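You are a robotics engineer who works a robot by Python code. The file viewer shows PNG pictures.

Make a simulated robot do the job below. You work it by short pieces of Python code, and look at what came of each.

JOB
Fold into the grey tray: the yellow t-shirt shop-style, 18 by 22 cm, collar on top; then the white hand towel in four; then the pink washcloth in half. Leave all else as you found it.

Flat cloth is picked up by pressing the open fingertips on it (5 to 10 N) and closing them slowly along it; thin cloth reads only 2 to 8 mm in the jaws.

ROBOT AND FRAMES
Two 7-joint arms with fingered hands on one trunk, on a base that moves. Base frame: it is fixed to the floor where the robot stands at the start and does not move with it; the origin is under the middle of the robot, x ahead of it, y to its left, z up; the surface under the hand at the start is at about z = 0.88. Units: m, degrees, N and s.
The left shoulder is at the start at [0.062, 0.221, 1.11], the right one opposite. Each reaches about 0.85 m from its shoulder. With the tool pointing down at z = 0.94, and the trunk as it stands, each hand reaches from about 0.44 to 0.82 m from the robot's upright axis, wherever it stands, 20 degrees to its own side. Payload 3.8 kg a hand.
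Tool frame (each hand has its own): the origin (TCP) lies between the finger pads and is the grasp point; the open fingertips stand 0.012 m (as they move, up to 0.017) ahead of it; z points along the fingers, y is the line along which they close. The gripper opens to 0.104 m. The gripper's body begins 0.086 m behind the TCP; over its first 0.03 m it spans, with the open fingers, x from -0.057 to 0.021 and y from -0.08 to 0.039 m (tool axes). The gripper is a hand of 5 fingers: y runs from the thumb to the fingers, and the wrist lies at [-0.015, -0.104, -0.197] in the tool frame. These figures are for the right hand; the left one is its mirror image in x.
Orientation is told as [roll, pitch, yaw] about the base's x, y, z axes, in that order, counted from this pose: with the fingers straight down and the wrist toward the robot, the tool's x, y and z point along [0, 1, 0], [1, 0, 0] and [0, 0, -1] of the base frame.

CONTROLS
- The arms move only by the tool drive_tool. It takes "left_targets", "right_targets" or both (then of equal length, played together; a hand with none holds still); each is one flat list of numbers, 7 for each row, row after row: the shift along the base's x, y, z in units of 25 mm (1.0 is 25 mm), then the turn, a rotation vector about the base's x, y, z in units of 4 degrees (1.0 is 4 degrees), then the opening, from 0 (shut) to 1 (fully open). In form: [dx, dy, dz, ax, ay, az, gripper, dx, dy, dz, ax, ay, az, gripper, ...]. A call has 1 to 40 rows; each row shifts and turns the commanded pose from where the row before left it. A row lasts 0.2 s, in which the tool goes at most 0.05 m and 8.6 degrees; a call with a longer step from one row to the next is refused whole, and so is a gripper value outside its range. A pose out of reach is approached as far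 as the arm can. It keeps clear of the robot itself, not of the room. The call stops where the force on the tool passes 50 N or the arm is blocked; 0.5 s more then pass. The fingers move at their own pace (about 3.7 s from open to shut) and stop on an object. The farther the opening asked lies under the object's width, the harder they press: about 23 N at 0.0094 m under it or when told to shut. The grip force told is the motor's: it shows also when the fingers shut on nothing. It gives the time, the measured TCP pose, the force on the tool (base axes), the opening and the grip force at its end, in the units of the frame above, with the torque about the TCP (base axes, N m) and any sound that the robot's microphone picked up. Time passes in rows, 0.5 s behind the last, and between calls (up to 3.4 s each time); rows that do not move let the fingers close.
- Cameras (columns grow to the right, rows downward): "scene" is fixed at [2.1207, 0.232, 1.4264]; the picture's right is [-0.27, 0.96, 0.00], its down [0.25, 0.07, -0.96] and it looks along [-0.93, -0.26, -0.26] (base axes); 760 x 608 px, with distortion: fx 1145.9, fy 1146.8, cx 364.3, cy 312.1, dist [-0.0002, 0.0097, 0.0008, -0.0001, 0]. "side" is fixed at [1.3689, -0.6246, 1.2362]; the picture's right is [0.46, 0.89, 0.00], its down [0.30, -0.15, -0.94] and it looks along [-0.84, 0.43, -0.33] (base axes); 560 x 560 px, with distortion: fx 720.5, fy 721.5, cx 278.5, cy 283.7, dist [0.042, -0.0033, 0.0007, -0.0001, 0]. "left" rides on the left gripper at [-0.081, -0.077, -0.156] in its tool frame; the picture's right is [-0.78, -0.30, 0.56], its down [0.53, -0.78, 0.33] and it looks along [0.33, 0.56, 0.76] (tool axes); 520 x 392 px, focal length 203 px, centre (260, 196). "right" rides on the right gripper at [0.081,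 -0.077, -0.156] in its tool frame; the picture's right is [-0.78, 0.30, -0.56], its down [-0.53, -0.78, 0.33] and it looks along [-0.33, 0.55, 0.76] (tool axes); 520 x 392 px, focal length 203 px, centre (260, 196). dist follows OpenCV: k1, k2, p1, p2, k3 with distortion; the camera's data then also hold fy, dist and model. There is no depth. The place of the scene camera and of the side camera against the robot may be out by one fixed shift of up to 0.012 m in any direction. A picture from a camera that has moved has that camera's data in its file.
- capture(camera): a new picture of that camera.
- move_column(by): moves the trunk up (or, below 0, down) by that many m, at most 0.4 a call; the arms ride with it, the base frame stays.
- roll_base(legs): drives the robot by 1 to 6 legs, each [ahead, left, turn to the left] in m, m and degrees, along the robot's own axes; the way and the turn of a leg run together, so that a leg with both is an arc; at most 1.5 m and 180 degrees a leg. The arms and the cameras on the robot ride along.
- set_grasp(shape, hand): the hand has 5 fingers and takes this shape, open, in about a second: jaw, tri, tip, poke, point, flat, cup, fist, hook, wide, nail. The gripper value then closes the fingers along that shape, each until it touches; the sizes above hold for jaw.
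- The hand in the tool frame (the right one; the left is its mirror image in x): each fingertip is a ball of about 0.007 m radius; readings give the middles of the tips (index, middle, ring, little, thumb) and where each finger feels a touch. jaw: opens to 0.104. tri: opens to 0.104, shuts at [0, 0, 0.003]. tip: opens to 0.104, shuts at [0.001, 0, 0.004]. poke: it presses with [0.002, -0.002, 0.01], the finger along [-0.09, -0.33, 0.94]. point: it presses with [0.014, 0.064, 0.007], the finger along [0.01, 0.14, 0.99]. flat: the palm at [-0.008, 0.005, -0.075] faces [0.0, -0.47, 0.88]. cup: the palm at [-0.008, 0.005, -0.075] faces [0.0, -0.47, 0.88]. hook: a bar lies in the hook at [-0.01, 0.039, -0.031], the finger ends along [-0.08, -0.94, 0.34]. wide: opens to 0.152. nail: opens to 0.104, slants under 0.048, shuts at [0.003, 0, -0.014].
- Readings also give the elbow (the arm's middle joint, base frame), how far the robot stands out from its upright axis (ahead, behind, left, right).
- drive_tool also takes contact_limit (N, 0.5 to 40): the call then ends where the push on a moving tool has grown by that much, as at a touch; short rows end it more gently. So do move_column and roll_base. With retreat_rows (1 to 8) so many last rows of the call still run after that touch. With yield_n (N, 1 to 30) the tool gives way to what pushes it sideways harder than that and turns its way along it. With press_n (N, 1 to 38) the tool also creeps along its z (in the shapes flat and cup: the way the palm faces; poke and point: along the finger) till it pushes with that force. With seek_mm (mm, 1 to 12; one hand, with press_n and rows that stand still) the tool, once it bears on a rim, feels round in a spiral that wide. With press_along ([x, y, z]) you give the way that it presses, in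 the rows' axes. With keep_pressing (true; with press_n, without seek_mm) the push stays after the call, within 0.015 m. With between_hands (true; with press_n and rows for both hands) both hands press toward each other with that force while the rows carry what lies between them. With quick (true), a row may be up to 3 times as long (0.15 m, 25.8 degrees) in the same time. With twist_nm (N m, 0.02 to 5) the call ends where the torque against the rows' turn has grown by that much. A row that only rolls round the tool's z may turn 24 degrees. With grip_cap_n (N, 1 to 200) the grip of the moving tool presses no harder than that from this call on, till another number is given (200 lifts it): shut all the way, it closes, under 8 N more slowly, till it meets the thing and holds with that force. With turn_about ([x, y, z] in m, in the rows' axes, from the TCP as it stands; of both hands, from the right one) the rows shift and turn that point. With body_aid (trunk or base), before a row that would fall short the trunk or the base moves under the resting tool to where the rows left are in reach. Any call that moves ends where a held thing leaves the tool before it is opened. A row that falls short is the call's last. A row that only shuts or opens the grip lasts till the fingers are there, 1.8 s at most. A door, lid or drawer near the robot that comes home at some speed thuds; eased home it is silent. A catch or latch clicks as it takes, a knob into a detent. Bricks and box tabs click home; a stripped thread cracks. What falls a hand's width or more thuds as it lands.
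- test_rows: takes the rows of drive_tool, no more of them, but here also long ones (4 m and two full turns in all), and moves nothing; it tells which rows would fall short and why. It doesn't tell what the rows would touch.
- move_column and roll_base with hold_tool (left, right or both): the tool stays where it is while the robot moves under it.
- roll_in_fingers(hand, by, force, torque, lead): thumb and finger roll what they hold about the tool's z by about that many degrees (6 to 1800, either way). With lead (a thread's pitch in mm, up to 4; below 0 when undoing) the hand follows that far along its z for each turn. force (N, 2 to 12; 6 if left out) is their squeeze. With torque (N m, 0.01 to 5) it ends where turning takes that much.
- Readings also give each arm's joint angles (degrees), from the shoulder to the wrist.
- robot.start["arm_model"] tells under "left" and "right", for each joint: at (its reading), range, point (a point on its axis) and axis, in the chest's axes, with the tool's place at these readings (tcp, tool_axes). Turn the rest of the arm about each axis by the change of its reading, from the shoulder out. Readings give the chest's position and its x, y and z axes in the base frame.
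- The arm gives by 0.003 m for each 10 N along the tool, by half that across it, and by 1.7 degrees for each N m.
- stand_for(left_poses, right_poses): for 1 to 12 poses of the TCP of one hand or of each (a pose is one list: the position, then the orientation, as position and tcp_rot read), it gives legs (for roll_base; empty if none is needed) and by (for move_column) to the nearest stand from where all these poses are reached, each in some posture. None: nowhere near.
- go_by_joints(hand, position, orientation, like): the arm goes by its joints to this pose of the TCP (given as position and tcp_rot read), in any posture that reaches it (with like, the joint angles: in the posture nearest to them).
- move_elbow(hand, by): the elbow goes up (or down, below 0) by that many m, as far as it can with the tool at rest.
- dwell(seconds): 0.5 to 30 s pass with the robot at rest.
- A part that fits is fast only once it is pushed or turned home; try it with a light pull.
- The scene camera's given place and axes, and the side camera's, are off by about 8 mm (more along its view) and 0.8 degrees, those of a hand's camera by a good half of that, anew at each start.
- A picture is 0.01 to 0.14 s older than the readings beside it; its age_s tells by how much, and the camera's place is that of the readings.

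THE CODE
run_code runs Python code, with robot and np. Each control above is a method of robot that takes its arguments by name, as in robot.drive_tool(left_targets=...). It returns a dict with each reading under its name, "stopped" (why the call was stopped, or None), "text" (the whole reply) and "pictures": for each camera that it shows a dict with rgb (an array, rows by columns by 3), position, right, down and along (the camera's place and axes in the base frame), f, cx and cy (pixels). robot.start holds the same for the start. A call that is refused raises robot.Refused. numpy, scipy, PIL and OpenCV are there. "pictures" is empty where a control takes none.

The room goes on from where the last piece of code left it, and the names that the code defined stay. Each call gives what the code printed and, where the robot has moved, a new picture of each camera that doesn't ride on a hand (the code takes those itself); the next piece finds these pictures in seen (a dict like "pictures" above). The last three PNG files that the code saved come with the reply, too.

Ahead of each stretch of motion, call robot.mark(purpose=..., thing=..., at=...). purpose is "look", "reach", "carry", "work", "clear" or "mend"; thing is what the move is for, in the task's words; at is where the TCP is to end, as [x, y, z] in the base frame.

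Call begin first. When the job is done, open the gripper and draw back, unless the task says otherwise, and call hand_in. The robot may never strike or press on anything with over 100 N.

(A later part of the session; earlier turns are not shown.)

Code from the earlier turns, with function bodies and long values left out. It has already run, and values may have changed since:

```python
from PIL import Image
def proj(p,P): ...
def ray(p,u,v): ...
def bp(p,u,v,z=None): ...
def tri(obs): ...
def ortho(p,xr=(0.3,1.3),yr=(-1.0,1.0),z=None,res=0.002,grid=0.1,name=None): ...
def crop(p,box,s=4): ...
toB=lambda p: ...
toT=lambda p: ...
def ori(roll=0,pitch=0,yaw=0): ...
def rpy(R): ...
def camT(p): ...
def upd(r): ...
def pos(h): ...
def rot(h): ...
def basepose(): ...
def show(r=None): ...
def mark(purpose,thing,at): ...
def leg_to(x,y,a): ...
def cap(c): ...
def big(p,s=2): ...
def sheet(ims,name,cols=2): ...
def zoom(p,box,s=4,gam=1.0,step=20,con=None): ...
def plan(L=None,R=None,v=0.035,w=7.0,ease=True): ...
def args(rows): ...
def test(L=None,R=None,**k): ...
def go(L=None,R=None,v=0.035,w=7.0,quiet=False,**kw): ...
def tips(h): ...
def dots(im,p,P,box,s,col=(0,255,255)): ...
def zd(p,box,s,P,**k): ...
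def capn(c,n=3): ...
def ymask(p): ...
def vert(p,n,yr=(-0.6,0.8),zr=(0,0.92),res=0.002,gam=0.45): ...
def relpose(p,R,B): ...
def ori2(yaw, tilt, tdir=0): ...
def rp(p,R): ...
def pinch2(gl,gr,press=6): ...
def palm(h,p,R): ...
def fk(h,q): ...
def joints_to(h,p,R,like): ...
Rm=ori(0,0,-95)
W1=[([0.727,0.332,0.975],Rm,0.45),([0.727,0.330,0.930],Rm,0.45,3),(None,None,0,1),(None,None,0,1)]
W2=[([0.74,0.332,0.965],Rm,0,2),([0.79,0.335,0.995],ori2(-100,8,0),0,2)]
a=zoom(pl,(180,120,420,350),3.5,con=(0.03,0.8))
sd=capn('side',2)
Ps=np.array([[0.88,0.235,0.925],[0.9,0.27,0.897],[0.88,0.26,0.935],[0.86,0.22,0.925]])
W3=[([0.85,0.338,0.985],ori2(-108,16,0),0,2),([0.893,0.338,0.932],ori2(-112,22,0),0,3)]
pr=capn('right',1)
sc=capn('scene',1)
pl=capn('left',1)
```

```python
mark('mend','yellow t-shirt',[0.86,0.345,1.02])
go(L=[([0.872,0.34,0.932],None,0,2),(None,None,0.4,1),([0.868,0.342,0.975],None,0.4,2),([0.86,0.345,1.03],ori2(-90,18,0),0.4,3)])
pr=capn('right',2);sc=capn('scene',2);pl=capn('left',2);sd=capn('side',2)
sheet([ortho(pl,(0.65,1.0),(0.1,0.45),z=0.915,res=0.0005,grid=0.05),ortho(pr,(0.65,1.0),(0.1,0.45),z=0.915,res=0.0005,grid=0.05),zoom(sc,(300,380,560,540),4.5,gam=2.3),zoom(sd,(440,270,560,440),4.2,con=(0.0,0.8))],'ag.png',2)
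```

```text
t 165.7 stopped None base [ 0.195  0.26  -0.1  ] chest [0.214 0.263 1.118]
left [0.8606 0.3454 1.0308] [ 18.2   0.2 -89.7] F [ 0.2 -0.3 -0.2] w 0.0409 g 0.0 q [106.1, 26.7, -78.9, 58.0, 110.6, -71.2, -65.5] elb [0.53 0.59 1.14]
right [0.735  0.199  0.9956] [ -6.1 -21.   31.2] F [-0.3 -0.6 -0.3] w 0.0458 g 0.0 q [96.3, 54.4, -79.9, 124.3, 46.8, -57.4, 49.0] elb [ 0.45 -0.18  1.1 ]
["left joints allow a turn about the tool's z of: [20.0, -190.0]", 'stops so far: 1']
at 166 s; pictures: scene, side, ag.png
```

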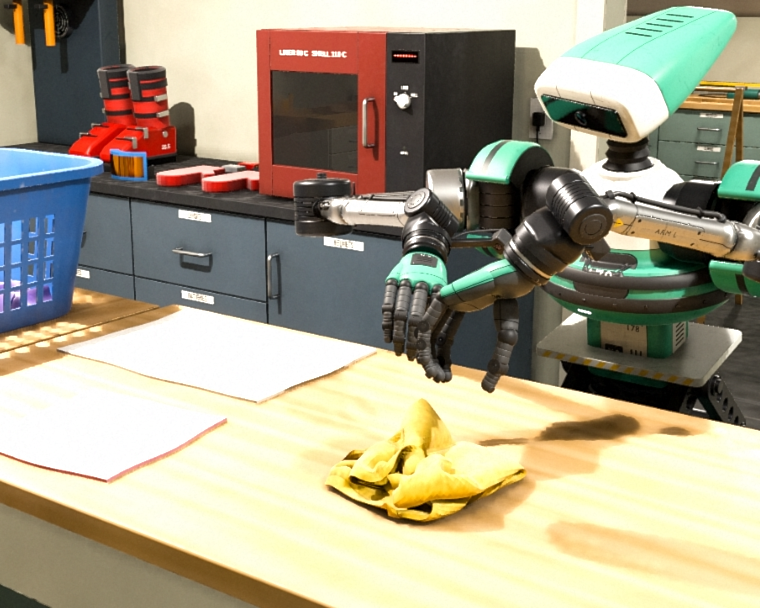

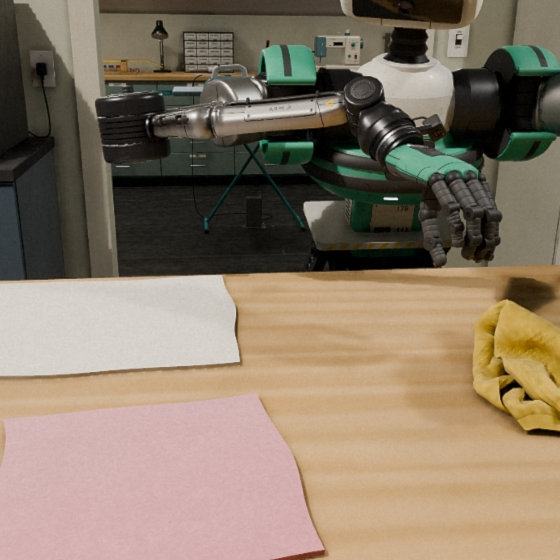

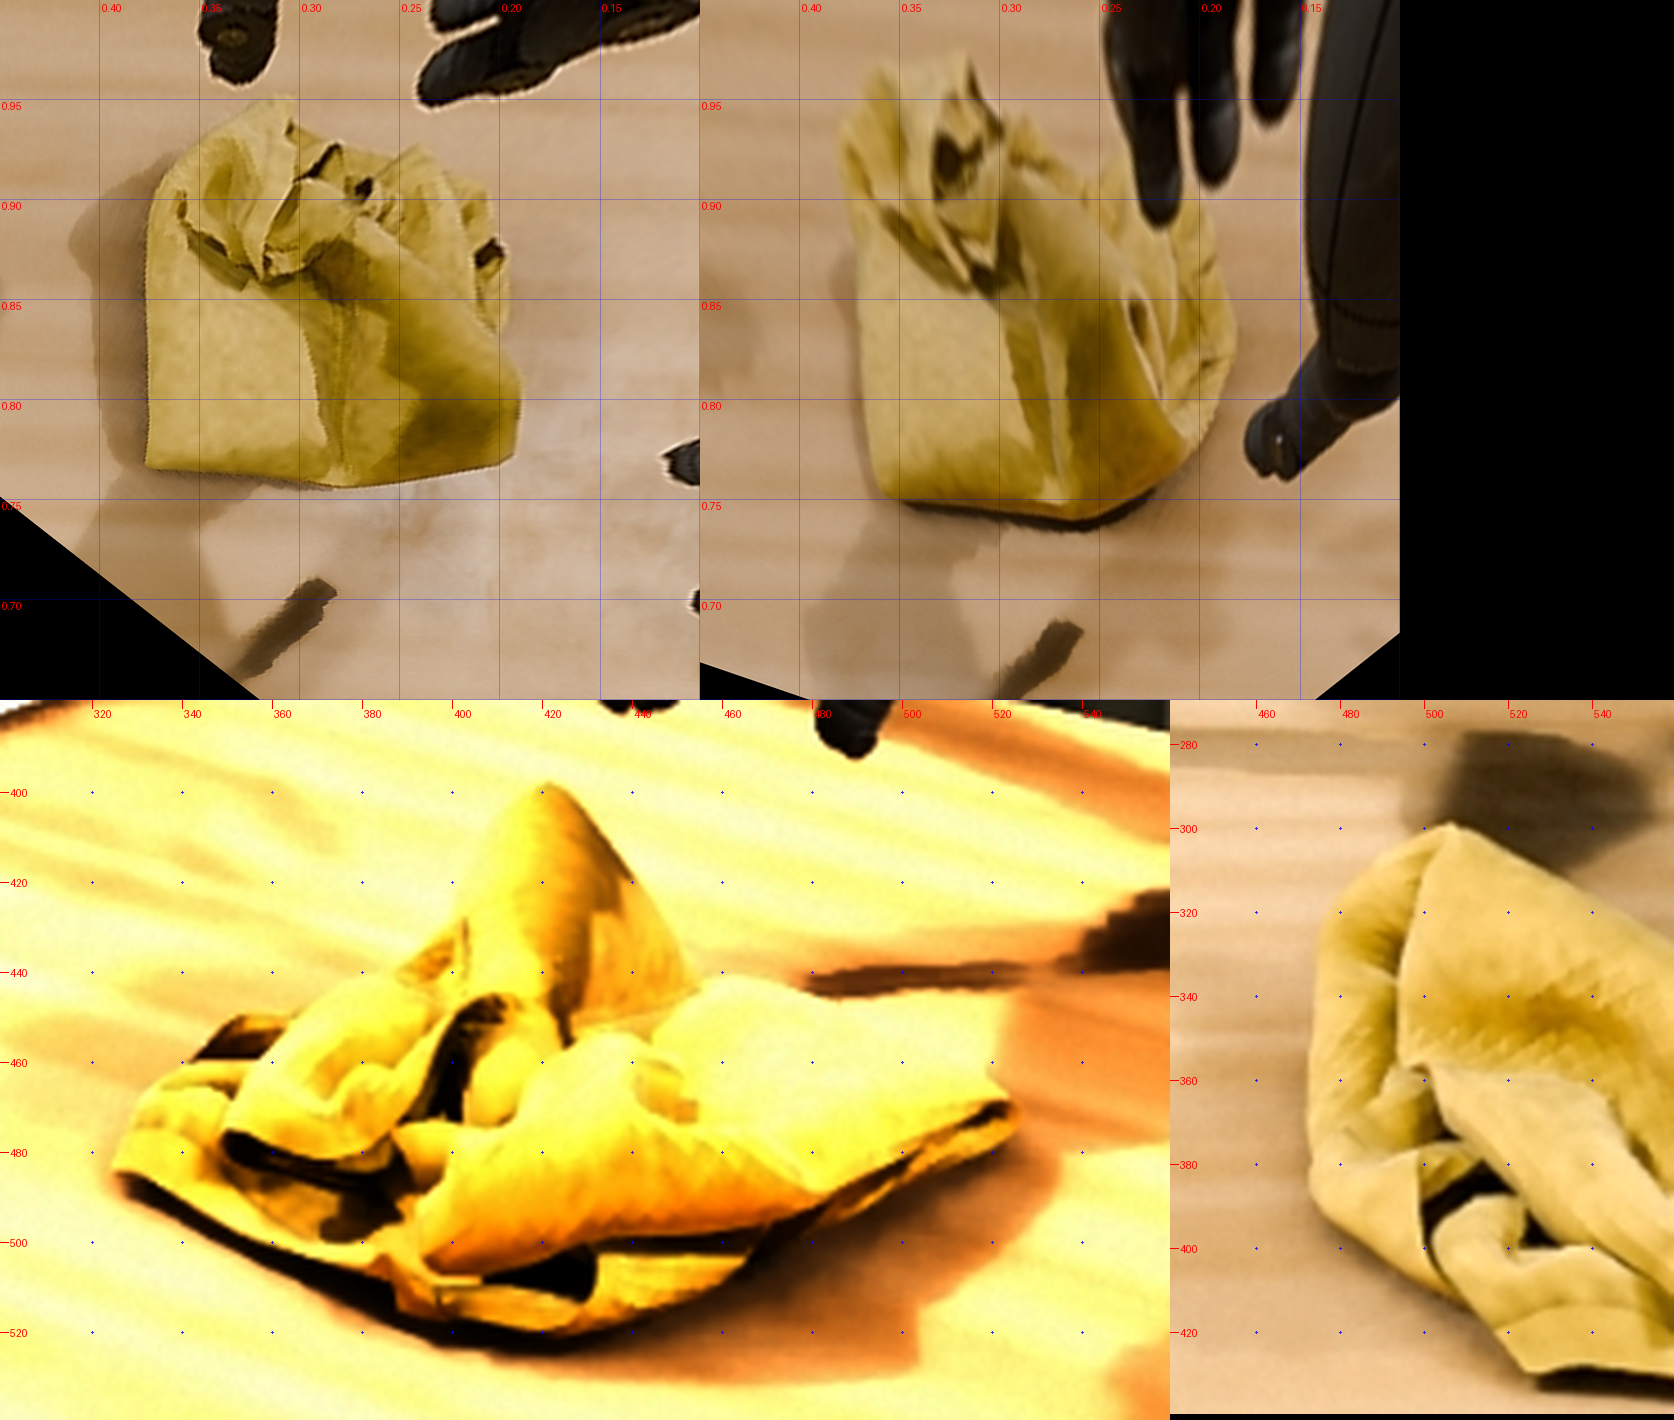

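```python
pl=capn('left',4);sc=capn('scene',4);pr=capn('right',4)
Ps=np.array([[0.92,0.26,0.915],[0.9,0.26,0.93],[0.885,0.29,0.94],[0.865,0.32,0.935]])
print(proj(pl,Ps))
sheet([zd(pl,(220,170,360,300),7,Ps,con=(0.1,0.85),step=10),zd(sc,(320,420,460,530),7,Ps,gam=2.6,step=10),zd(pr,(180,130,290,250),7,Ps,con=(0.1,0.85),step=10)],'ah.png',2)
```

```text
[[277.1425 207.8969]
 [278.2017 199.6241]
 [287.1264 209.1637]
 [308.2583 219.718 ]]
at 166 s; pictures: ah.png
```

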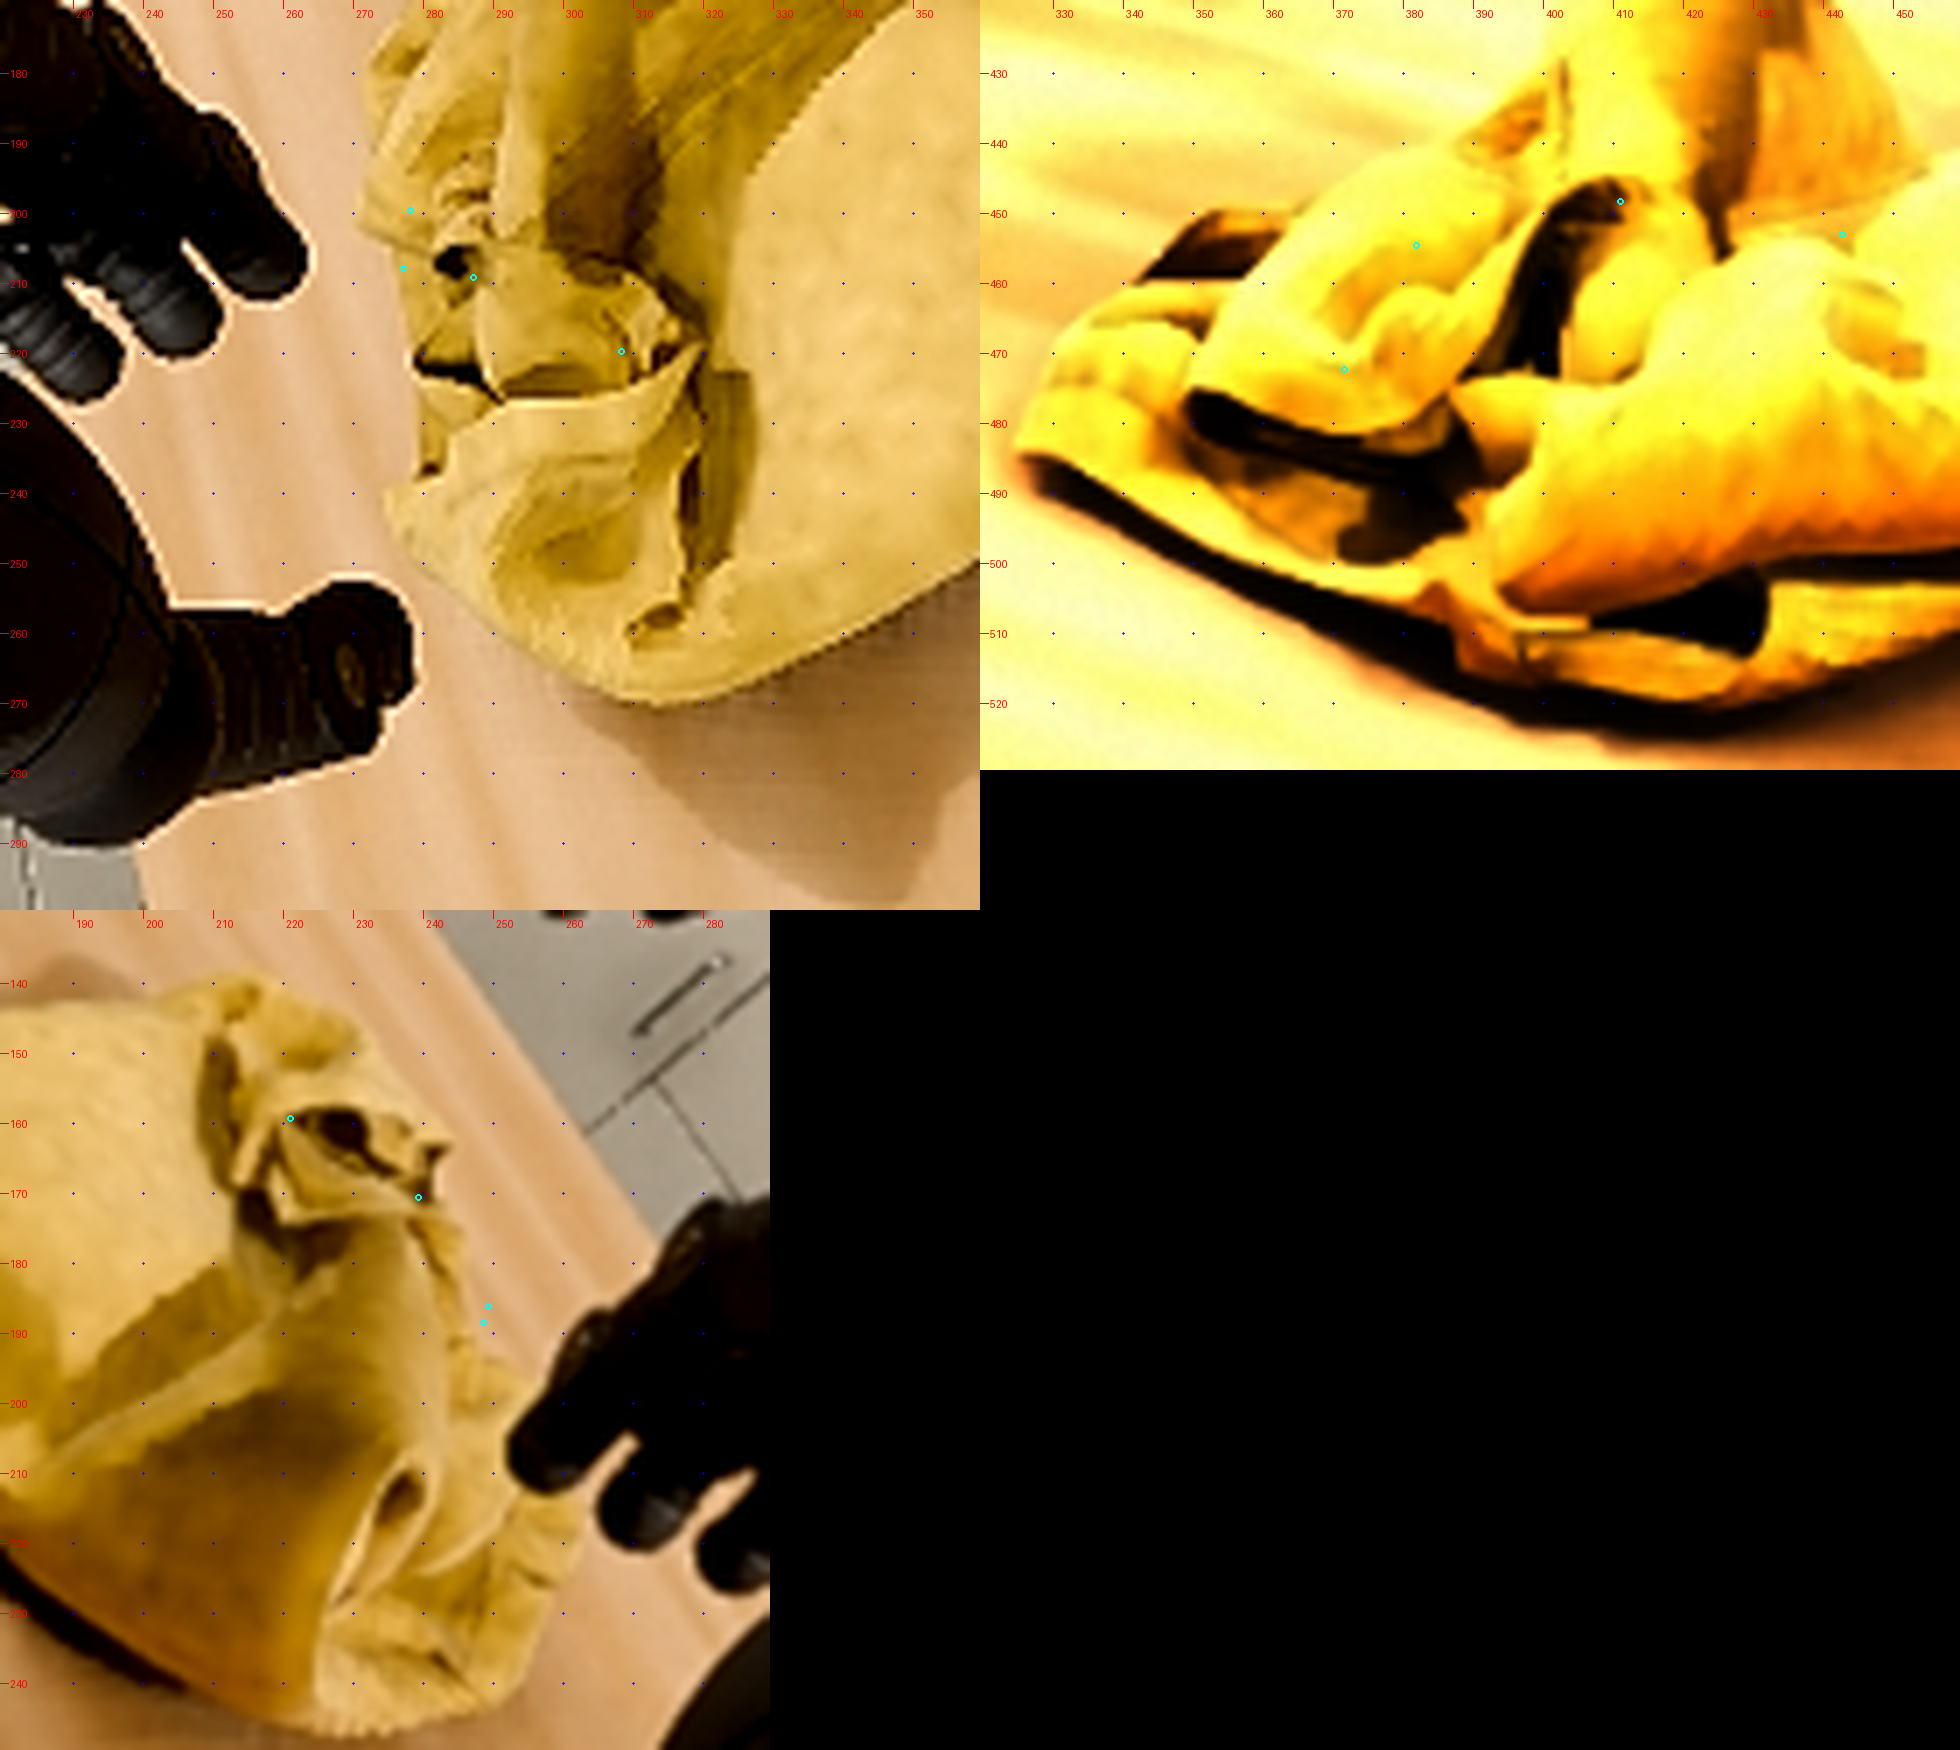

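```python
print(tri([(sc,409,445),(pl,296,205),(pr,236,173)]),tri([(sc,349,476),(pl,271,201)]),tri([(sc,397,455),(pl,287,205)]))
Rm=ori(0,0,55)
test(L=[([0.76,0.44,1.04],ori(0,0,-40),0.3),(None,None,0.3),(None,None,0.3)],R=[([0.875,0.275,0.99],Rm,0.35),([0.877,0.277,0.93],Rm,0.35),([0.76,0.27,1.06],ori(0,0,15),0)])
```

```text
(array([0.875 , 0.2868, 0.9368]), [0.0060031337142808115, 0.005335780411191986, 0.0015980235209351677]) (array([0.9315, 0.2362, 0.9086]), [0.00034256932327413964, 0.00034256932327420475]) (array([0.8907, 0.276 , 0.9291]), [0.0014925197124380945, 0.0014925197124382491])
16 rows: every row is in reach
left fingertips at the last pose, as now bent (base frame): [[0.875, 0.117, 1.036], [0.89, 0.126, 1.035], [0.904, 0.132, 1.038], [0.919, 0.139, 1.051], [0.852, 0.17, 1.036]]
right fingertips at the last pose, as now bent (base frame): [[0.837, -0.012, 1.056], [0.836, -0.029, 1.056], [0.834, -0.046, 1.06], [0.835, -0.06, 1.072], [0.775, -0.012, 1.057]]
at 166 s; pictures: scene, side
```

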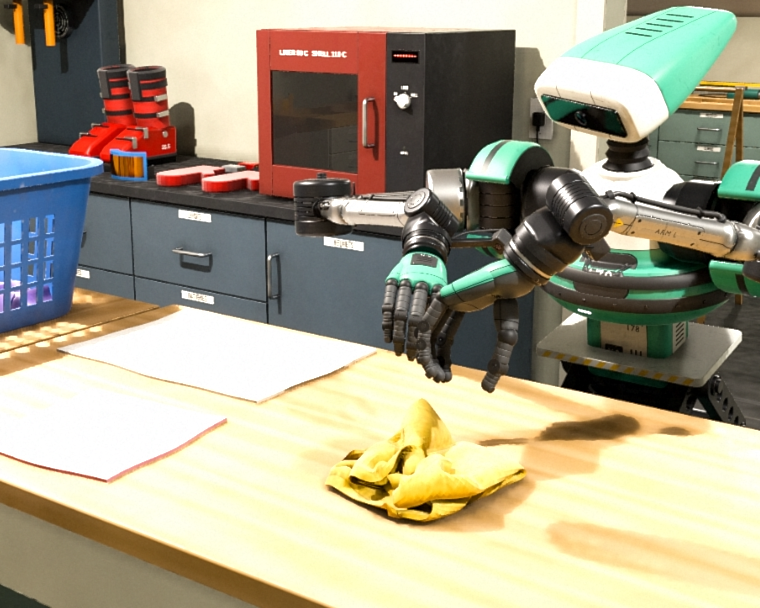

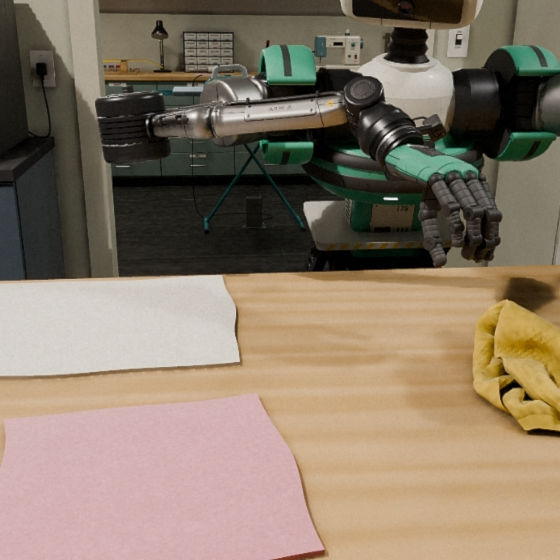

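```python
mark('mend','yellow t-shirt',[0.881,0.281,0.929])
go(L=[([0.74,0.45,1.05],ori(0,0,-50),0.3,7),(None,None,0.3,3),(None,None,0.3,1),(None,None,0.3,1)],R=[([0.878,0.278,0.985],Rm,0.3,7),([0.881,0.281,0.929],Rm,0.3,3),(None,None,0,1),(None,None,0,1)],quiet=True)
mark('mend','yellow t-shirt',[0.55,0.26,0.91])
go(R=[([0.872,0.28,0.975],ori(0,0,48),0,2),([0.83,0.275,1.03],ori(0,0,30),0,3),([0.76,0.27,1.065],ori(0,0,12),0,3)])
pr=capn('right',1);sc=capn('scene',1);pl=capn('left',1);sd=capn('side',1)
sheet([big(pl,1.7),big(pr,1.7),zoom(sc,(300,280,580,540),3.5,gam=2),zoom(sd,(420,170,560,440),3.4,con=(0.0,0.8))],'ai.png',2)
```

```text
['left_mean force: [0.0, -0.47, 0.51]', 'right_mean force: [0.14, -0.08, 0.23]', "left joints allow a turn about the tool's z of: [90.0, -180.0]", "right joints allow a turn about the tool's z of: [100.0, -10.0]", 'stops so far: 1']
t 172.4 stopped None base [ 0.195  0.26  -0.1  ] chest [0.214 0.263 1.119]
left [0.7395 0.4503 1.0487] [ -0.2  -0.1 -50.2] F [ 0.3 -0.6  0.4] w 0.0318 g 0.0 q [111.2, 58.9, -82.0, 97.3, 104.9, -69.9, -10.6] elb [0.43 0.72 1.15]
right [0.7604 0.2694 1.0651] [ 0.   0.1 11.8] F [ 0.   0.  -0.3] w 0.0 g 23.3 q [116.4, 25.1, -84.9, 91.7, 74.5, -80.5, 56.6] elb [ 0.52 -0.05  1.19]
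["right joints allow a turn about the tool's z of: [100.0, -110.0]", 'stops so far: 1']
at 173 s; pictures: scene, side, ai.png
```

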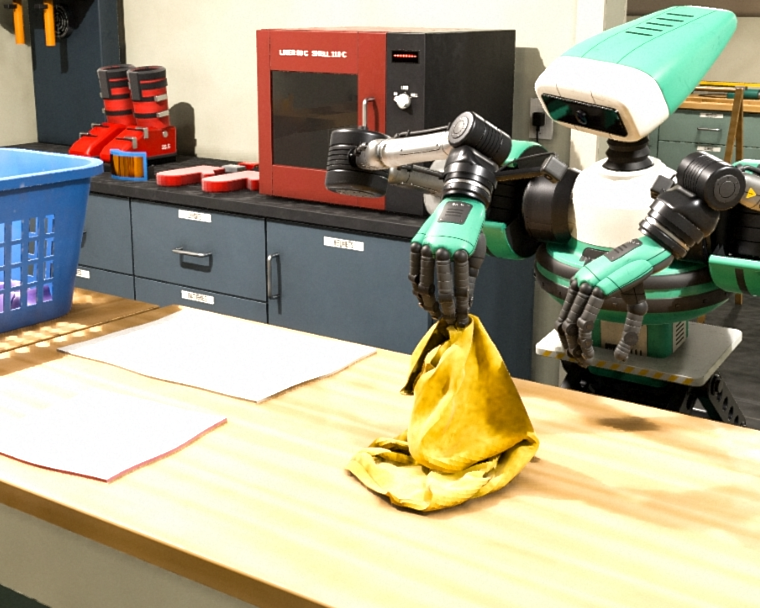

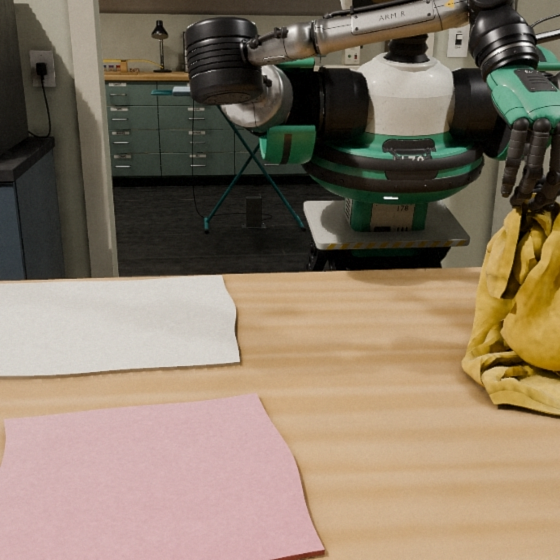

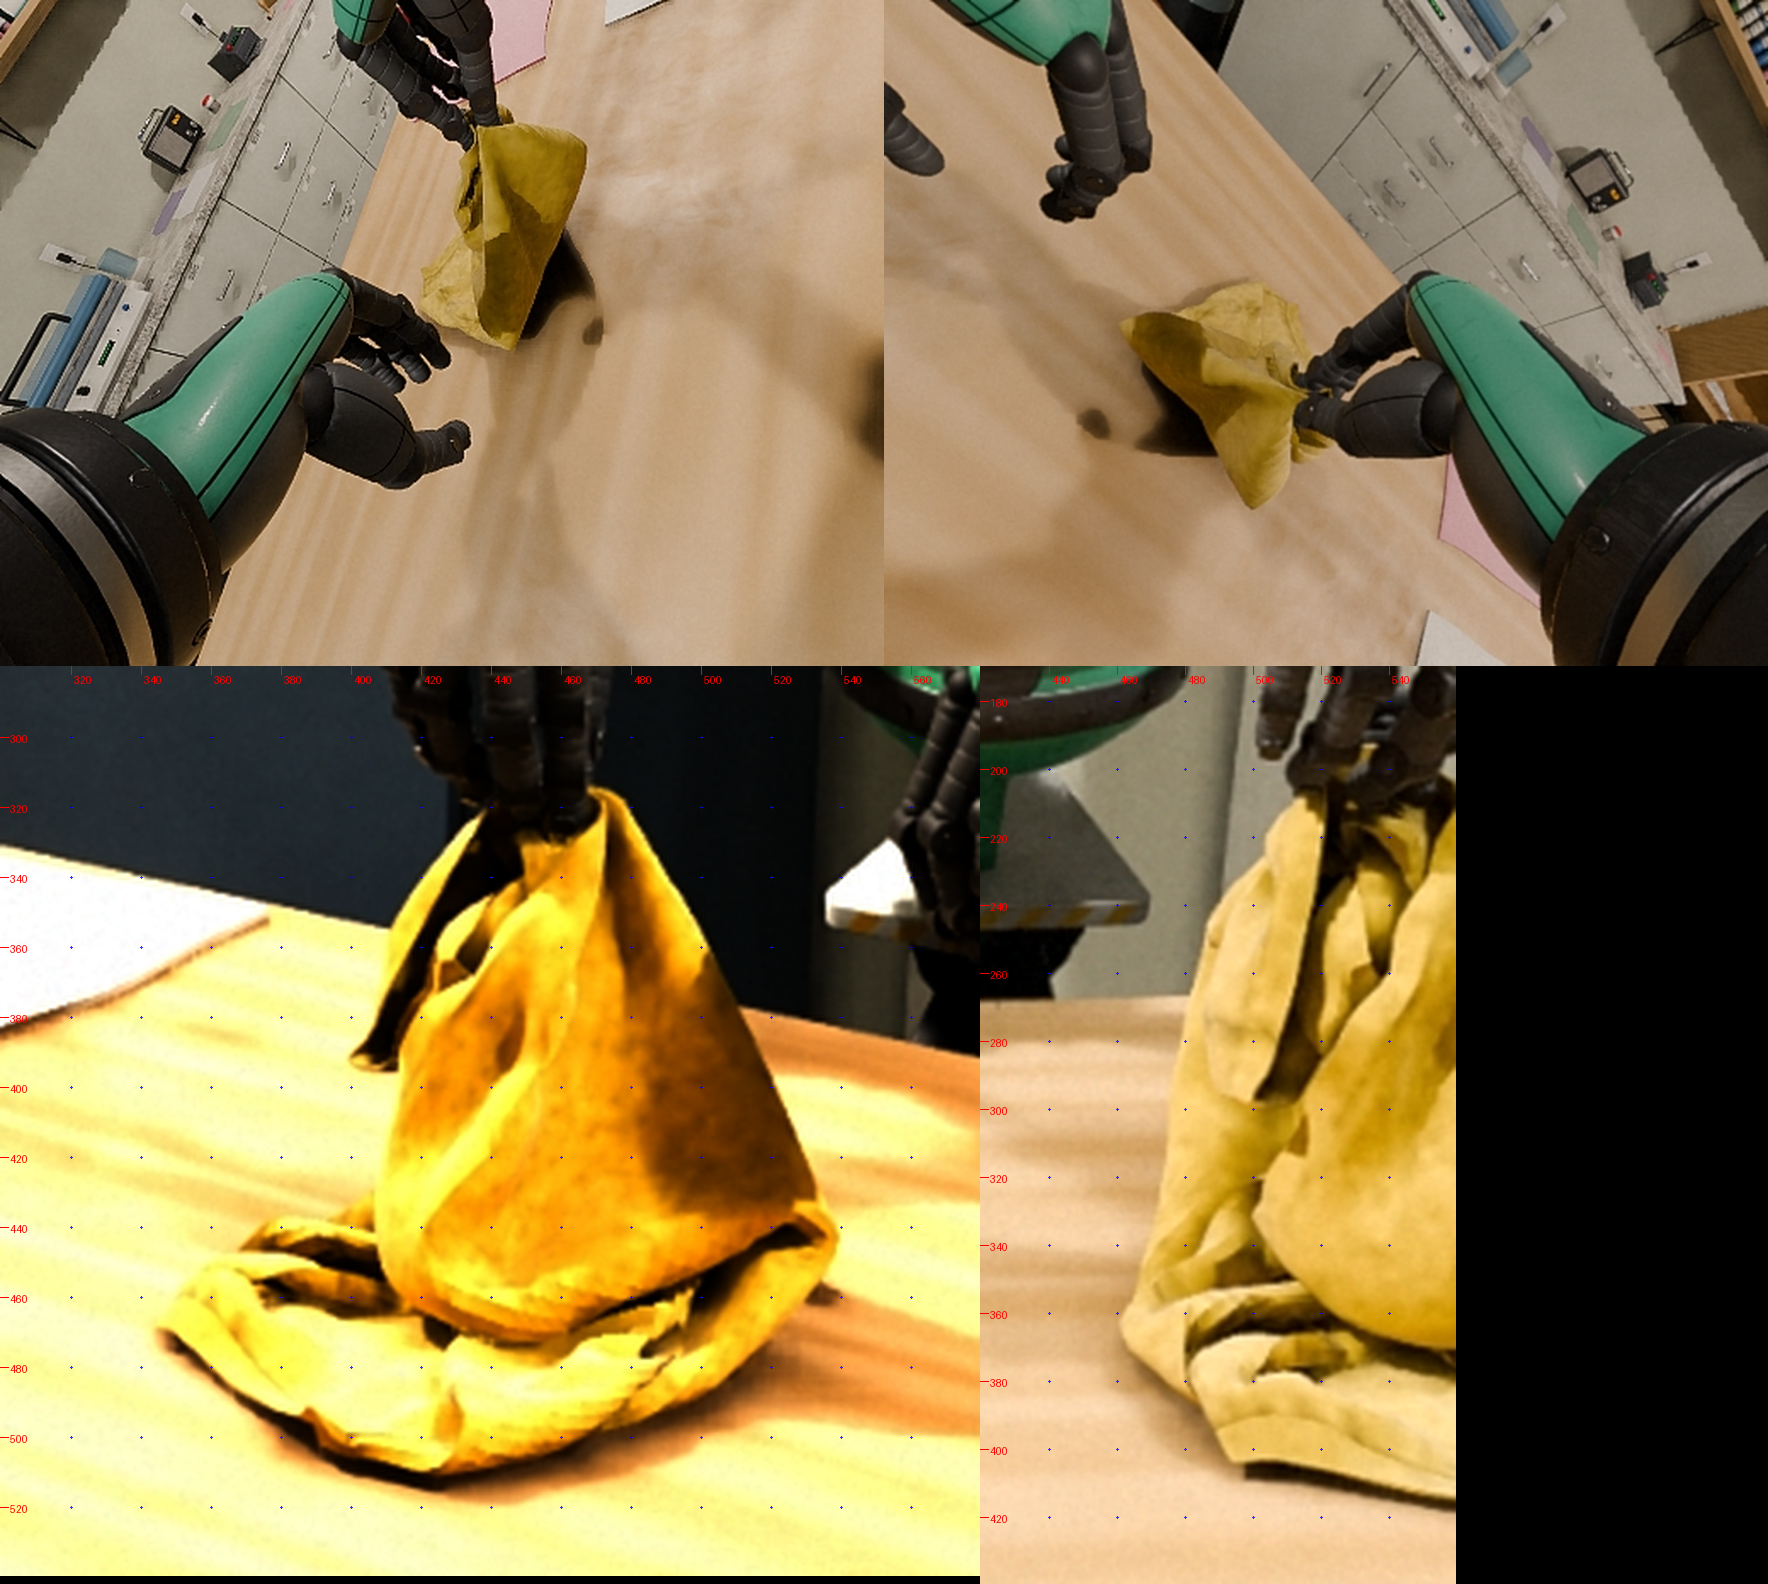

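```python
go(R=[([0.70,0.268,1.035],ori(0,0,15),0,3)],quiet=True)
upd(robot.roll_base(legs=[[-0.06,0,0]]))
go(R=[([0.60,0.268,0.975],ori(0,0,18),0,3),([0.58,0.268,0.925],ori(0,0,20),0,3),(None,None,0.4,1),([0.578,0.266,0.97],None,0.4,2),([0.57,0.24,1.04],ori(0,0,30),0.35,3)])
pr=capn('right',2);sc=capn('scene',2);pl=capn('left',2);sd=capn('side',2)
sheet([ortho(pl,(0.45,0.95),(0.1,0.45),z=0.905,res=0.0005,grid=0.05),ortho(pr,(0.45,0.95),(0.1,0.45),z=0.905,res=0.0005,grid=0.05),zoom(sc,(330,340,600,530),4,gam=2.3),zoom(sd,(400,240,560,420),4.2,con=(0.0,0.8))],'aj.png',2)
```

```text
["right joints allow a turn about the tool's z of: [130.0, -140.0]", 'stops so far: 1']
t 179.7 stopped None base [0.133 0.258 0.2  ] chest [0.155 0.263 1.117]
left [0.6799 0.4501 1.0482] [ -0.2  -0.1 -50.2] F [-0.  -0.5  0.4] w 0.0318 g 0.1 q [111.6, 58.8, -81.8, 97.2, 104.9, -70.2, -10.5] elb [0.37 0.72 1.15]
right [0.5691 0.2396 1.0409] [ 0.  -0.4 30. ] F [ 0.2 -0.2 -0.1] w 0.0343 g 0.1 q [115.9, 44.5, -81.6, 124.3, 80.4, -76.3, 53.6] elb [ 0.41 -0.14  1.18]
["right joints allow a turn about the tool's z of: [160.0, -200.0]", 'stops so far: 1']
at 180 s; pictures: scene, side, aj.png
```

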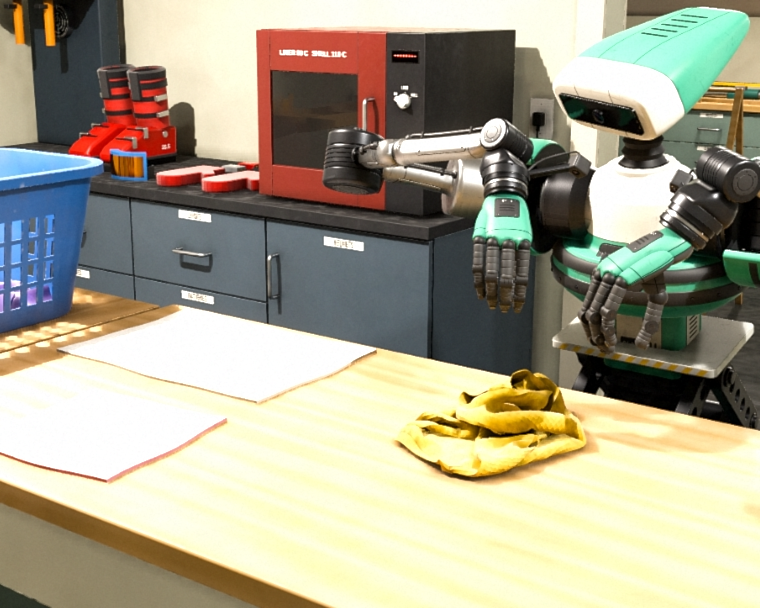

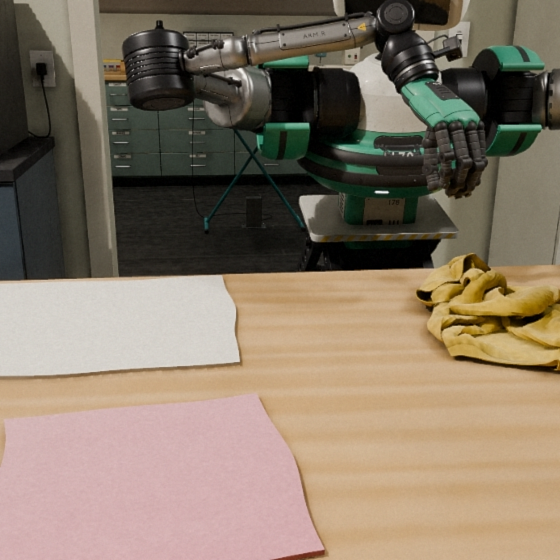

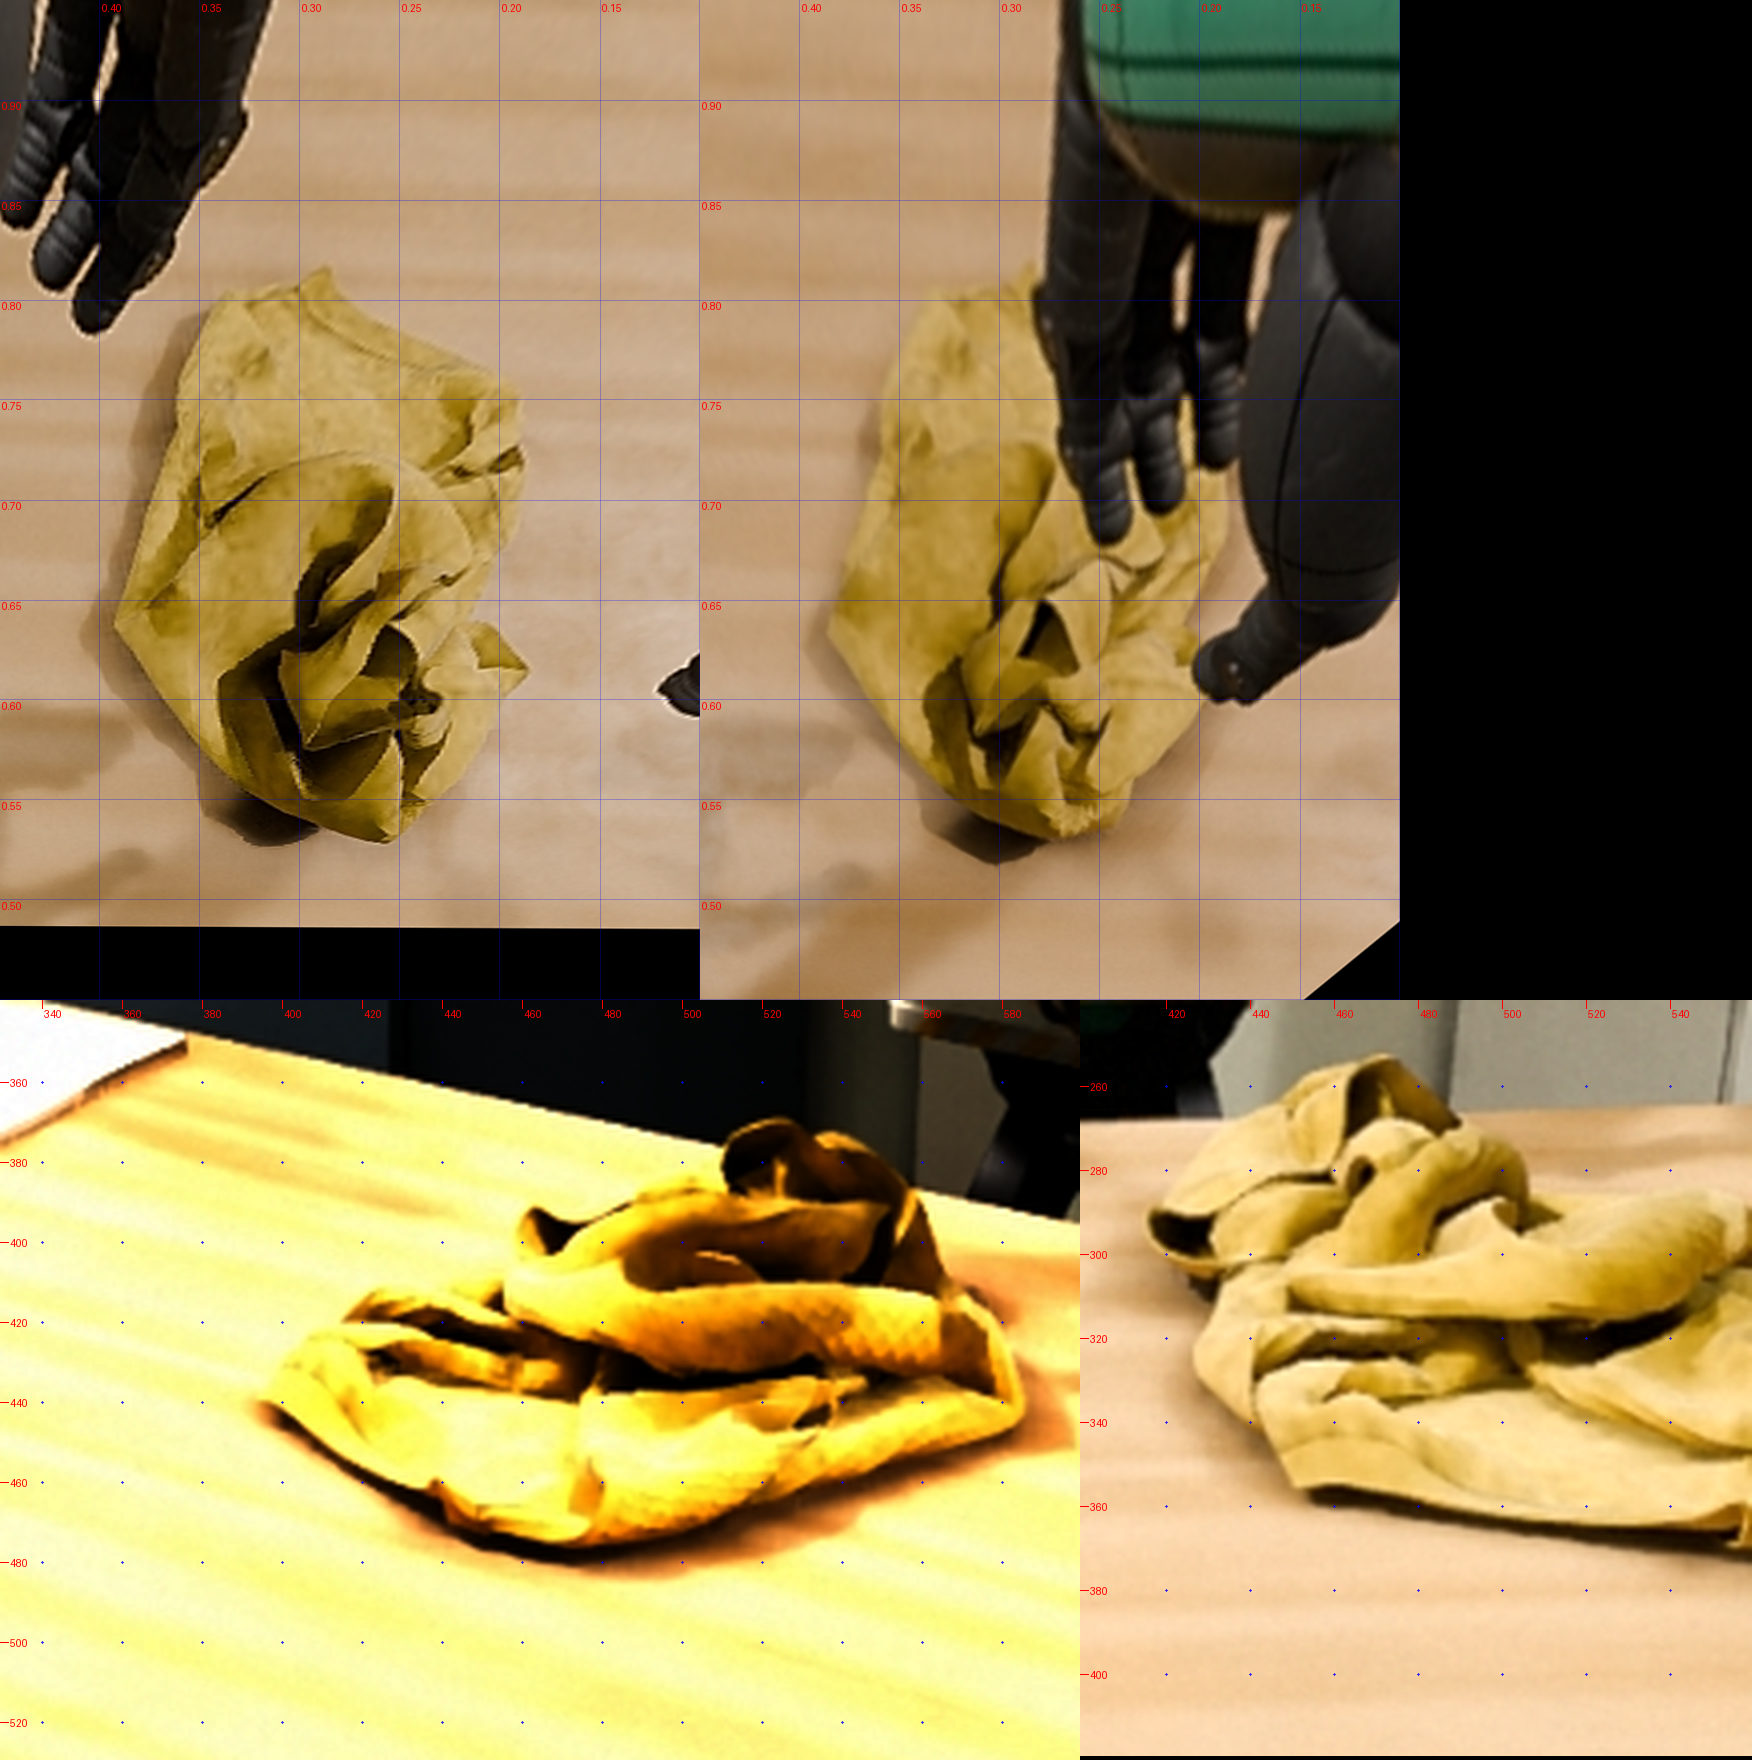

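```python
RL=ori(0,0,-52);RR=ori(0,0,24)
gl=np.array([0.783,0.335,0.9]);gr=np.array([0.738,0.208,0.9])
Lw=[(gl+[0,0,0.075],RL,0.28,6)];Rw=[(gr+[0,0,0.075],RR,0.28,6)]
test(L=Lw+[(gl,RL,0.28),([0.66,0.335,1.33],ori2(-38,20,-20),0),([0.47,0.335,1.33],ori2(-38,15,-30),0)],R=Rw+[(gr,RR,0.28),([0.66,0.2,1.33],ori2(38,20,20),0),([0.47,0.2,1.33],ori2(38,15,30),0)])
mark('mend','yellow t-shirt',gl)
go(L=Lw,R=Rw)
pr=capn('right',2);pl=capn('left',2)
PP_=np.array([gl,gr])
sheet([ortho(pl,(0.6,0.9),(0.12,0.42),z=0.90,res=0.0004,grid=0.05),ortho(pr,(0.6,0.9),(0.12,0.42),z=0.90,res=0.0004,grid=0.05)],'ak.png',2)
```

```text
28 rows: every row is in reach
left fingertips at the last pose, as now bent (base frame): [[0.564, 0.125, 1.332], [0.579, 0.134, 1.333], [0.592, 0.142, 1.336], [0.605, 0.151, 1.35], [0.546, 0.166, 1.321]]
right fingertips at the last pose, as now bent (base frame): [[0.533, 0.035, 1.332], [0.538, 0.019, 1.333], [0.543, 0.004, 1.337], [0.545, -0.012, 1.35], [0.487, 0.014, 1.32]]
t 181.6 stopped None base [0.133 0.258 0.2  ] chest [0.154 0.263 1.118]
left [0.7815 0.3347 0.9751] [ -0.2  -0.1 -52.1] F [0.2 0.2 0.7] w 0.029 g 0.0 q [104.5, 30.8, -86.0, 69.7, 100.3, -60.9, -15.0] elb [0.46 0.61 1.13]
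right [0.7369 0.2086 0.9745] [ 0.   0.1 24. ] F [-0.1 -0.   0.1] w 0.0297 g 0.1 q [106.5, 35.9, -88.0, 92.6, 74.0, -64.7, 37.0] elb [ 0.45 -0.11  1.14]
["left joints allow a turn about the tool's z of: [40.0, -130.0]", "right joints allow a turn about the tool's z of: [120.0, -90.0]", 'stops so far: 1']
at 182 s; pictures: scene, side, ak.png
```

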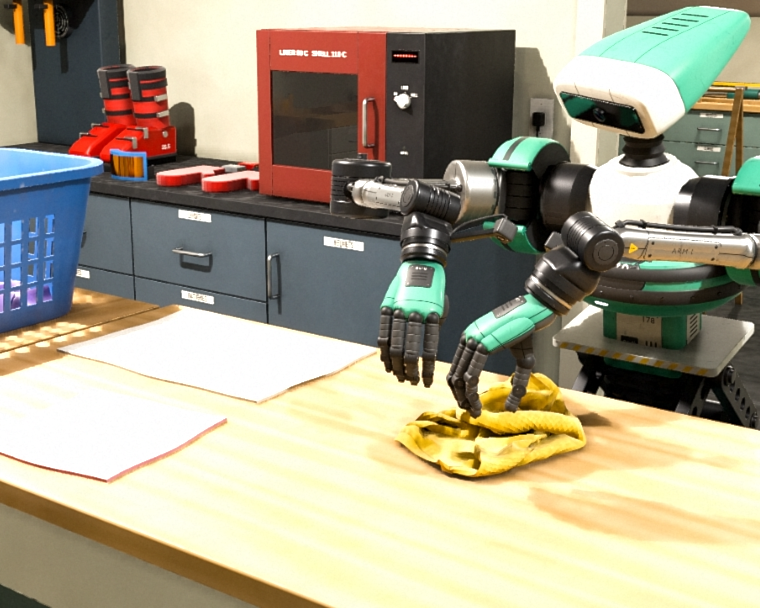

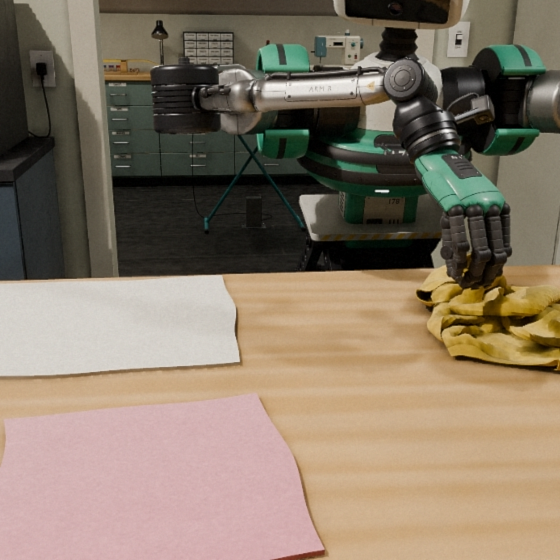

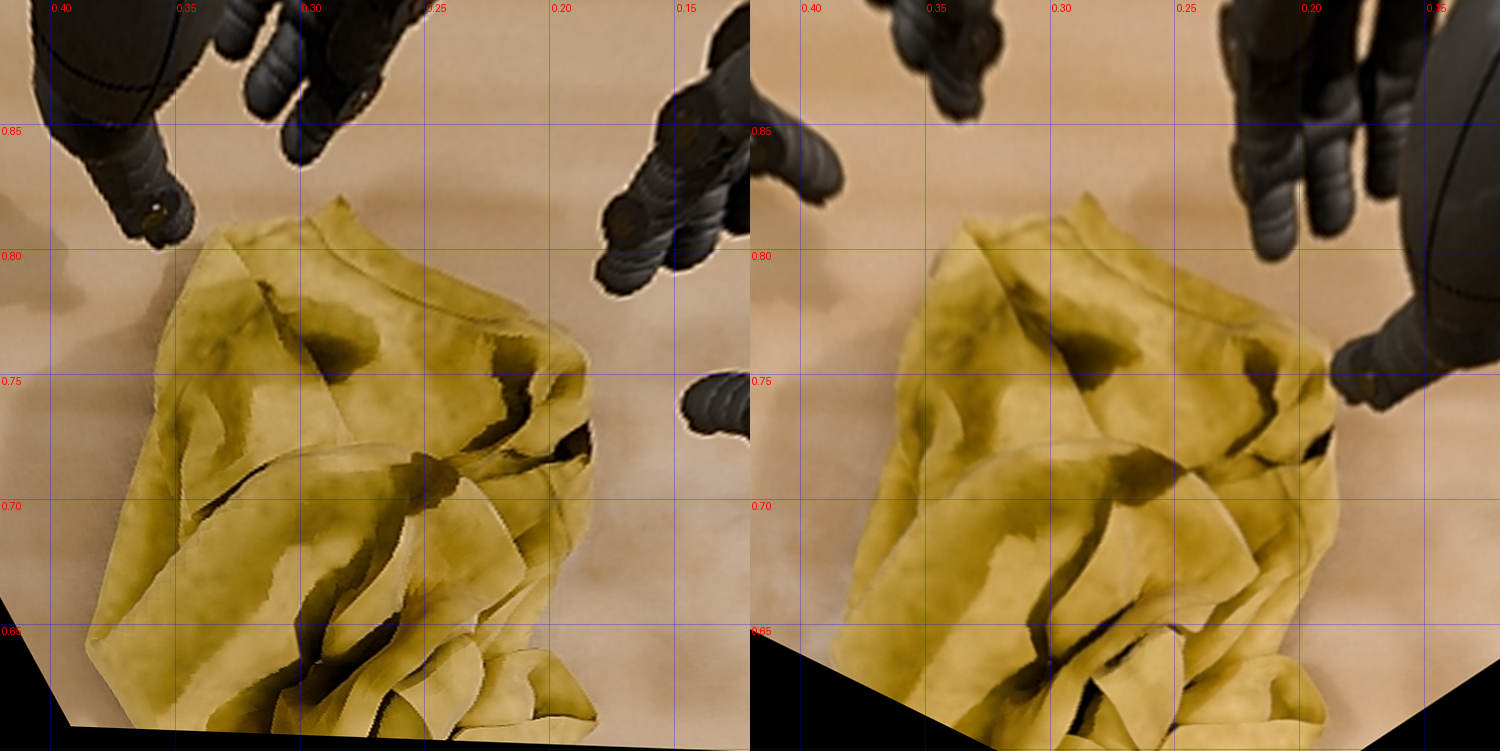

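```python
import inspect
print(pos('left'), pos('right'), basepose())
```

```text
[0.7815 0.3347 0.9751] [0.7369 0.2086 0.9745] [0.1328 0.2579 0.2   ]
at 182 s; pictures: none, as the robot has not moved
```

```python
pl=capn('left'); pr=capn('right'); psc=capn('scene'); psd=capn('side')
sheet([Image.fromarray(pl['rgb']).resize((1040,784),Image.LANCZOS),Image.fromarray(pr['rgb']).resize((1040,784),Image.LANCZOS)],'a.png')
sheet([Image.fromarray(psc['rgb']),Image.fromarray(psd['rgb'])],'b.png')
sheet([ortho(pl,(0.4,1.0),(0.0,0.55),res=0.0008,grid=0.05),ortho(pr,(0.4,1.0),(0.0,0.55),res=0.0008,grid=0.05)],'c.png')
```

```text
at 182 s; pictures: b.png, c.png
```

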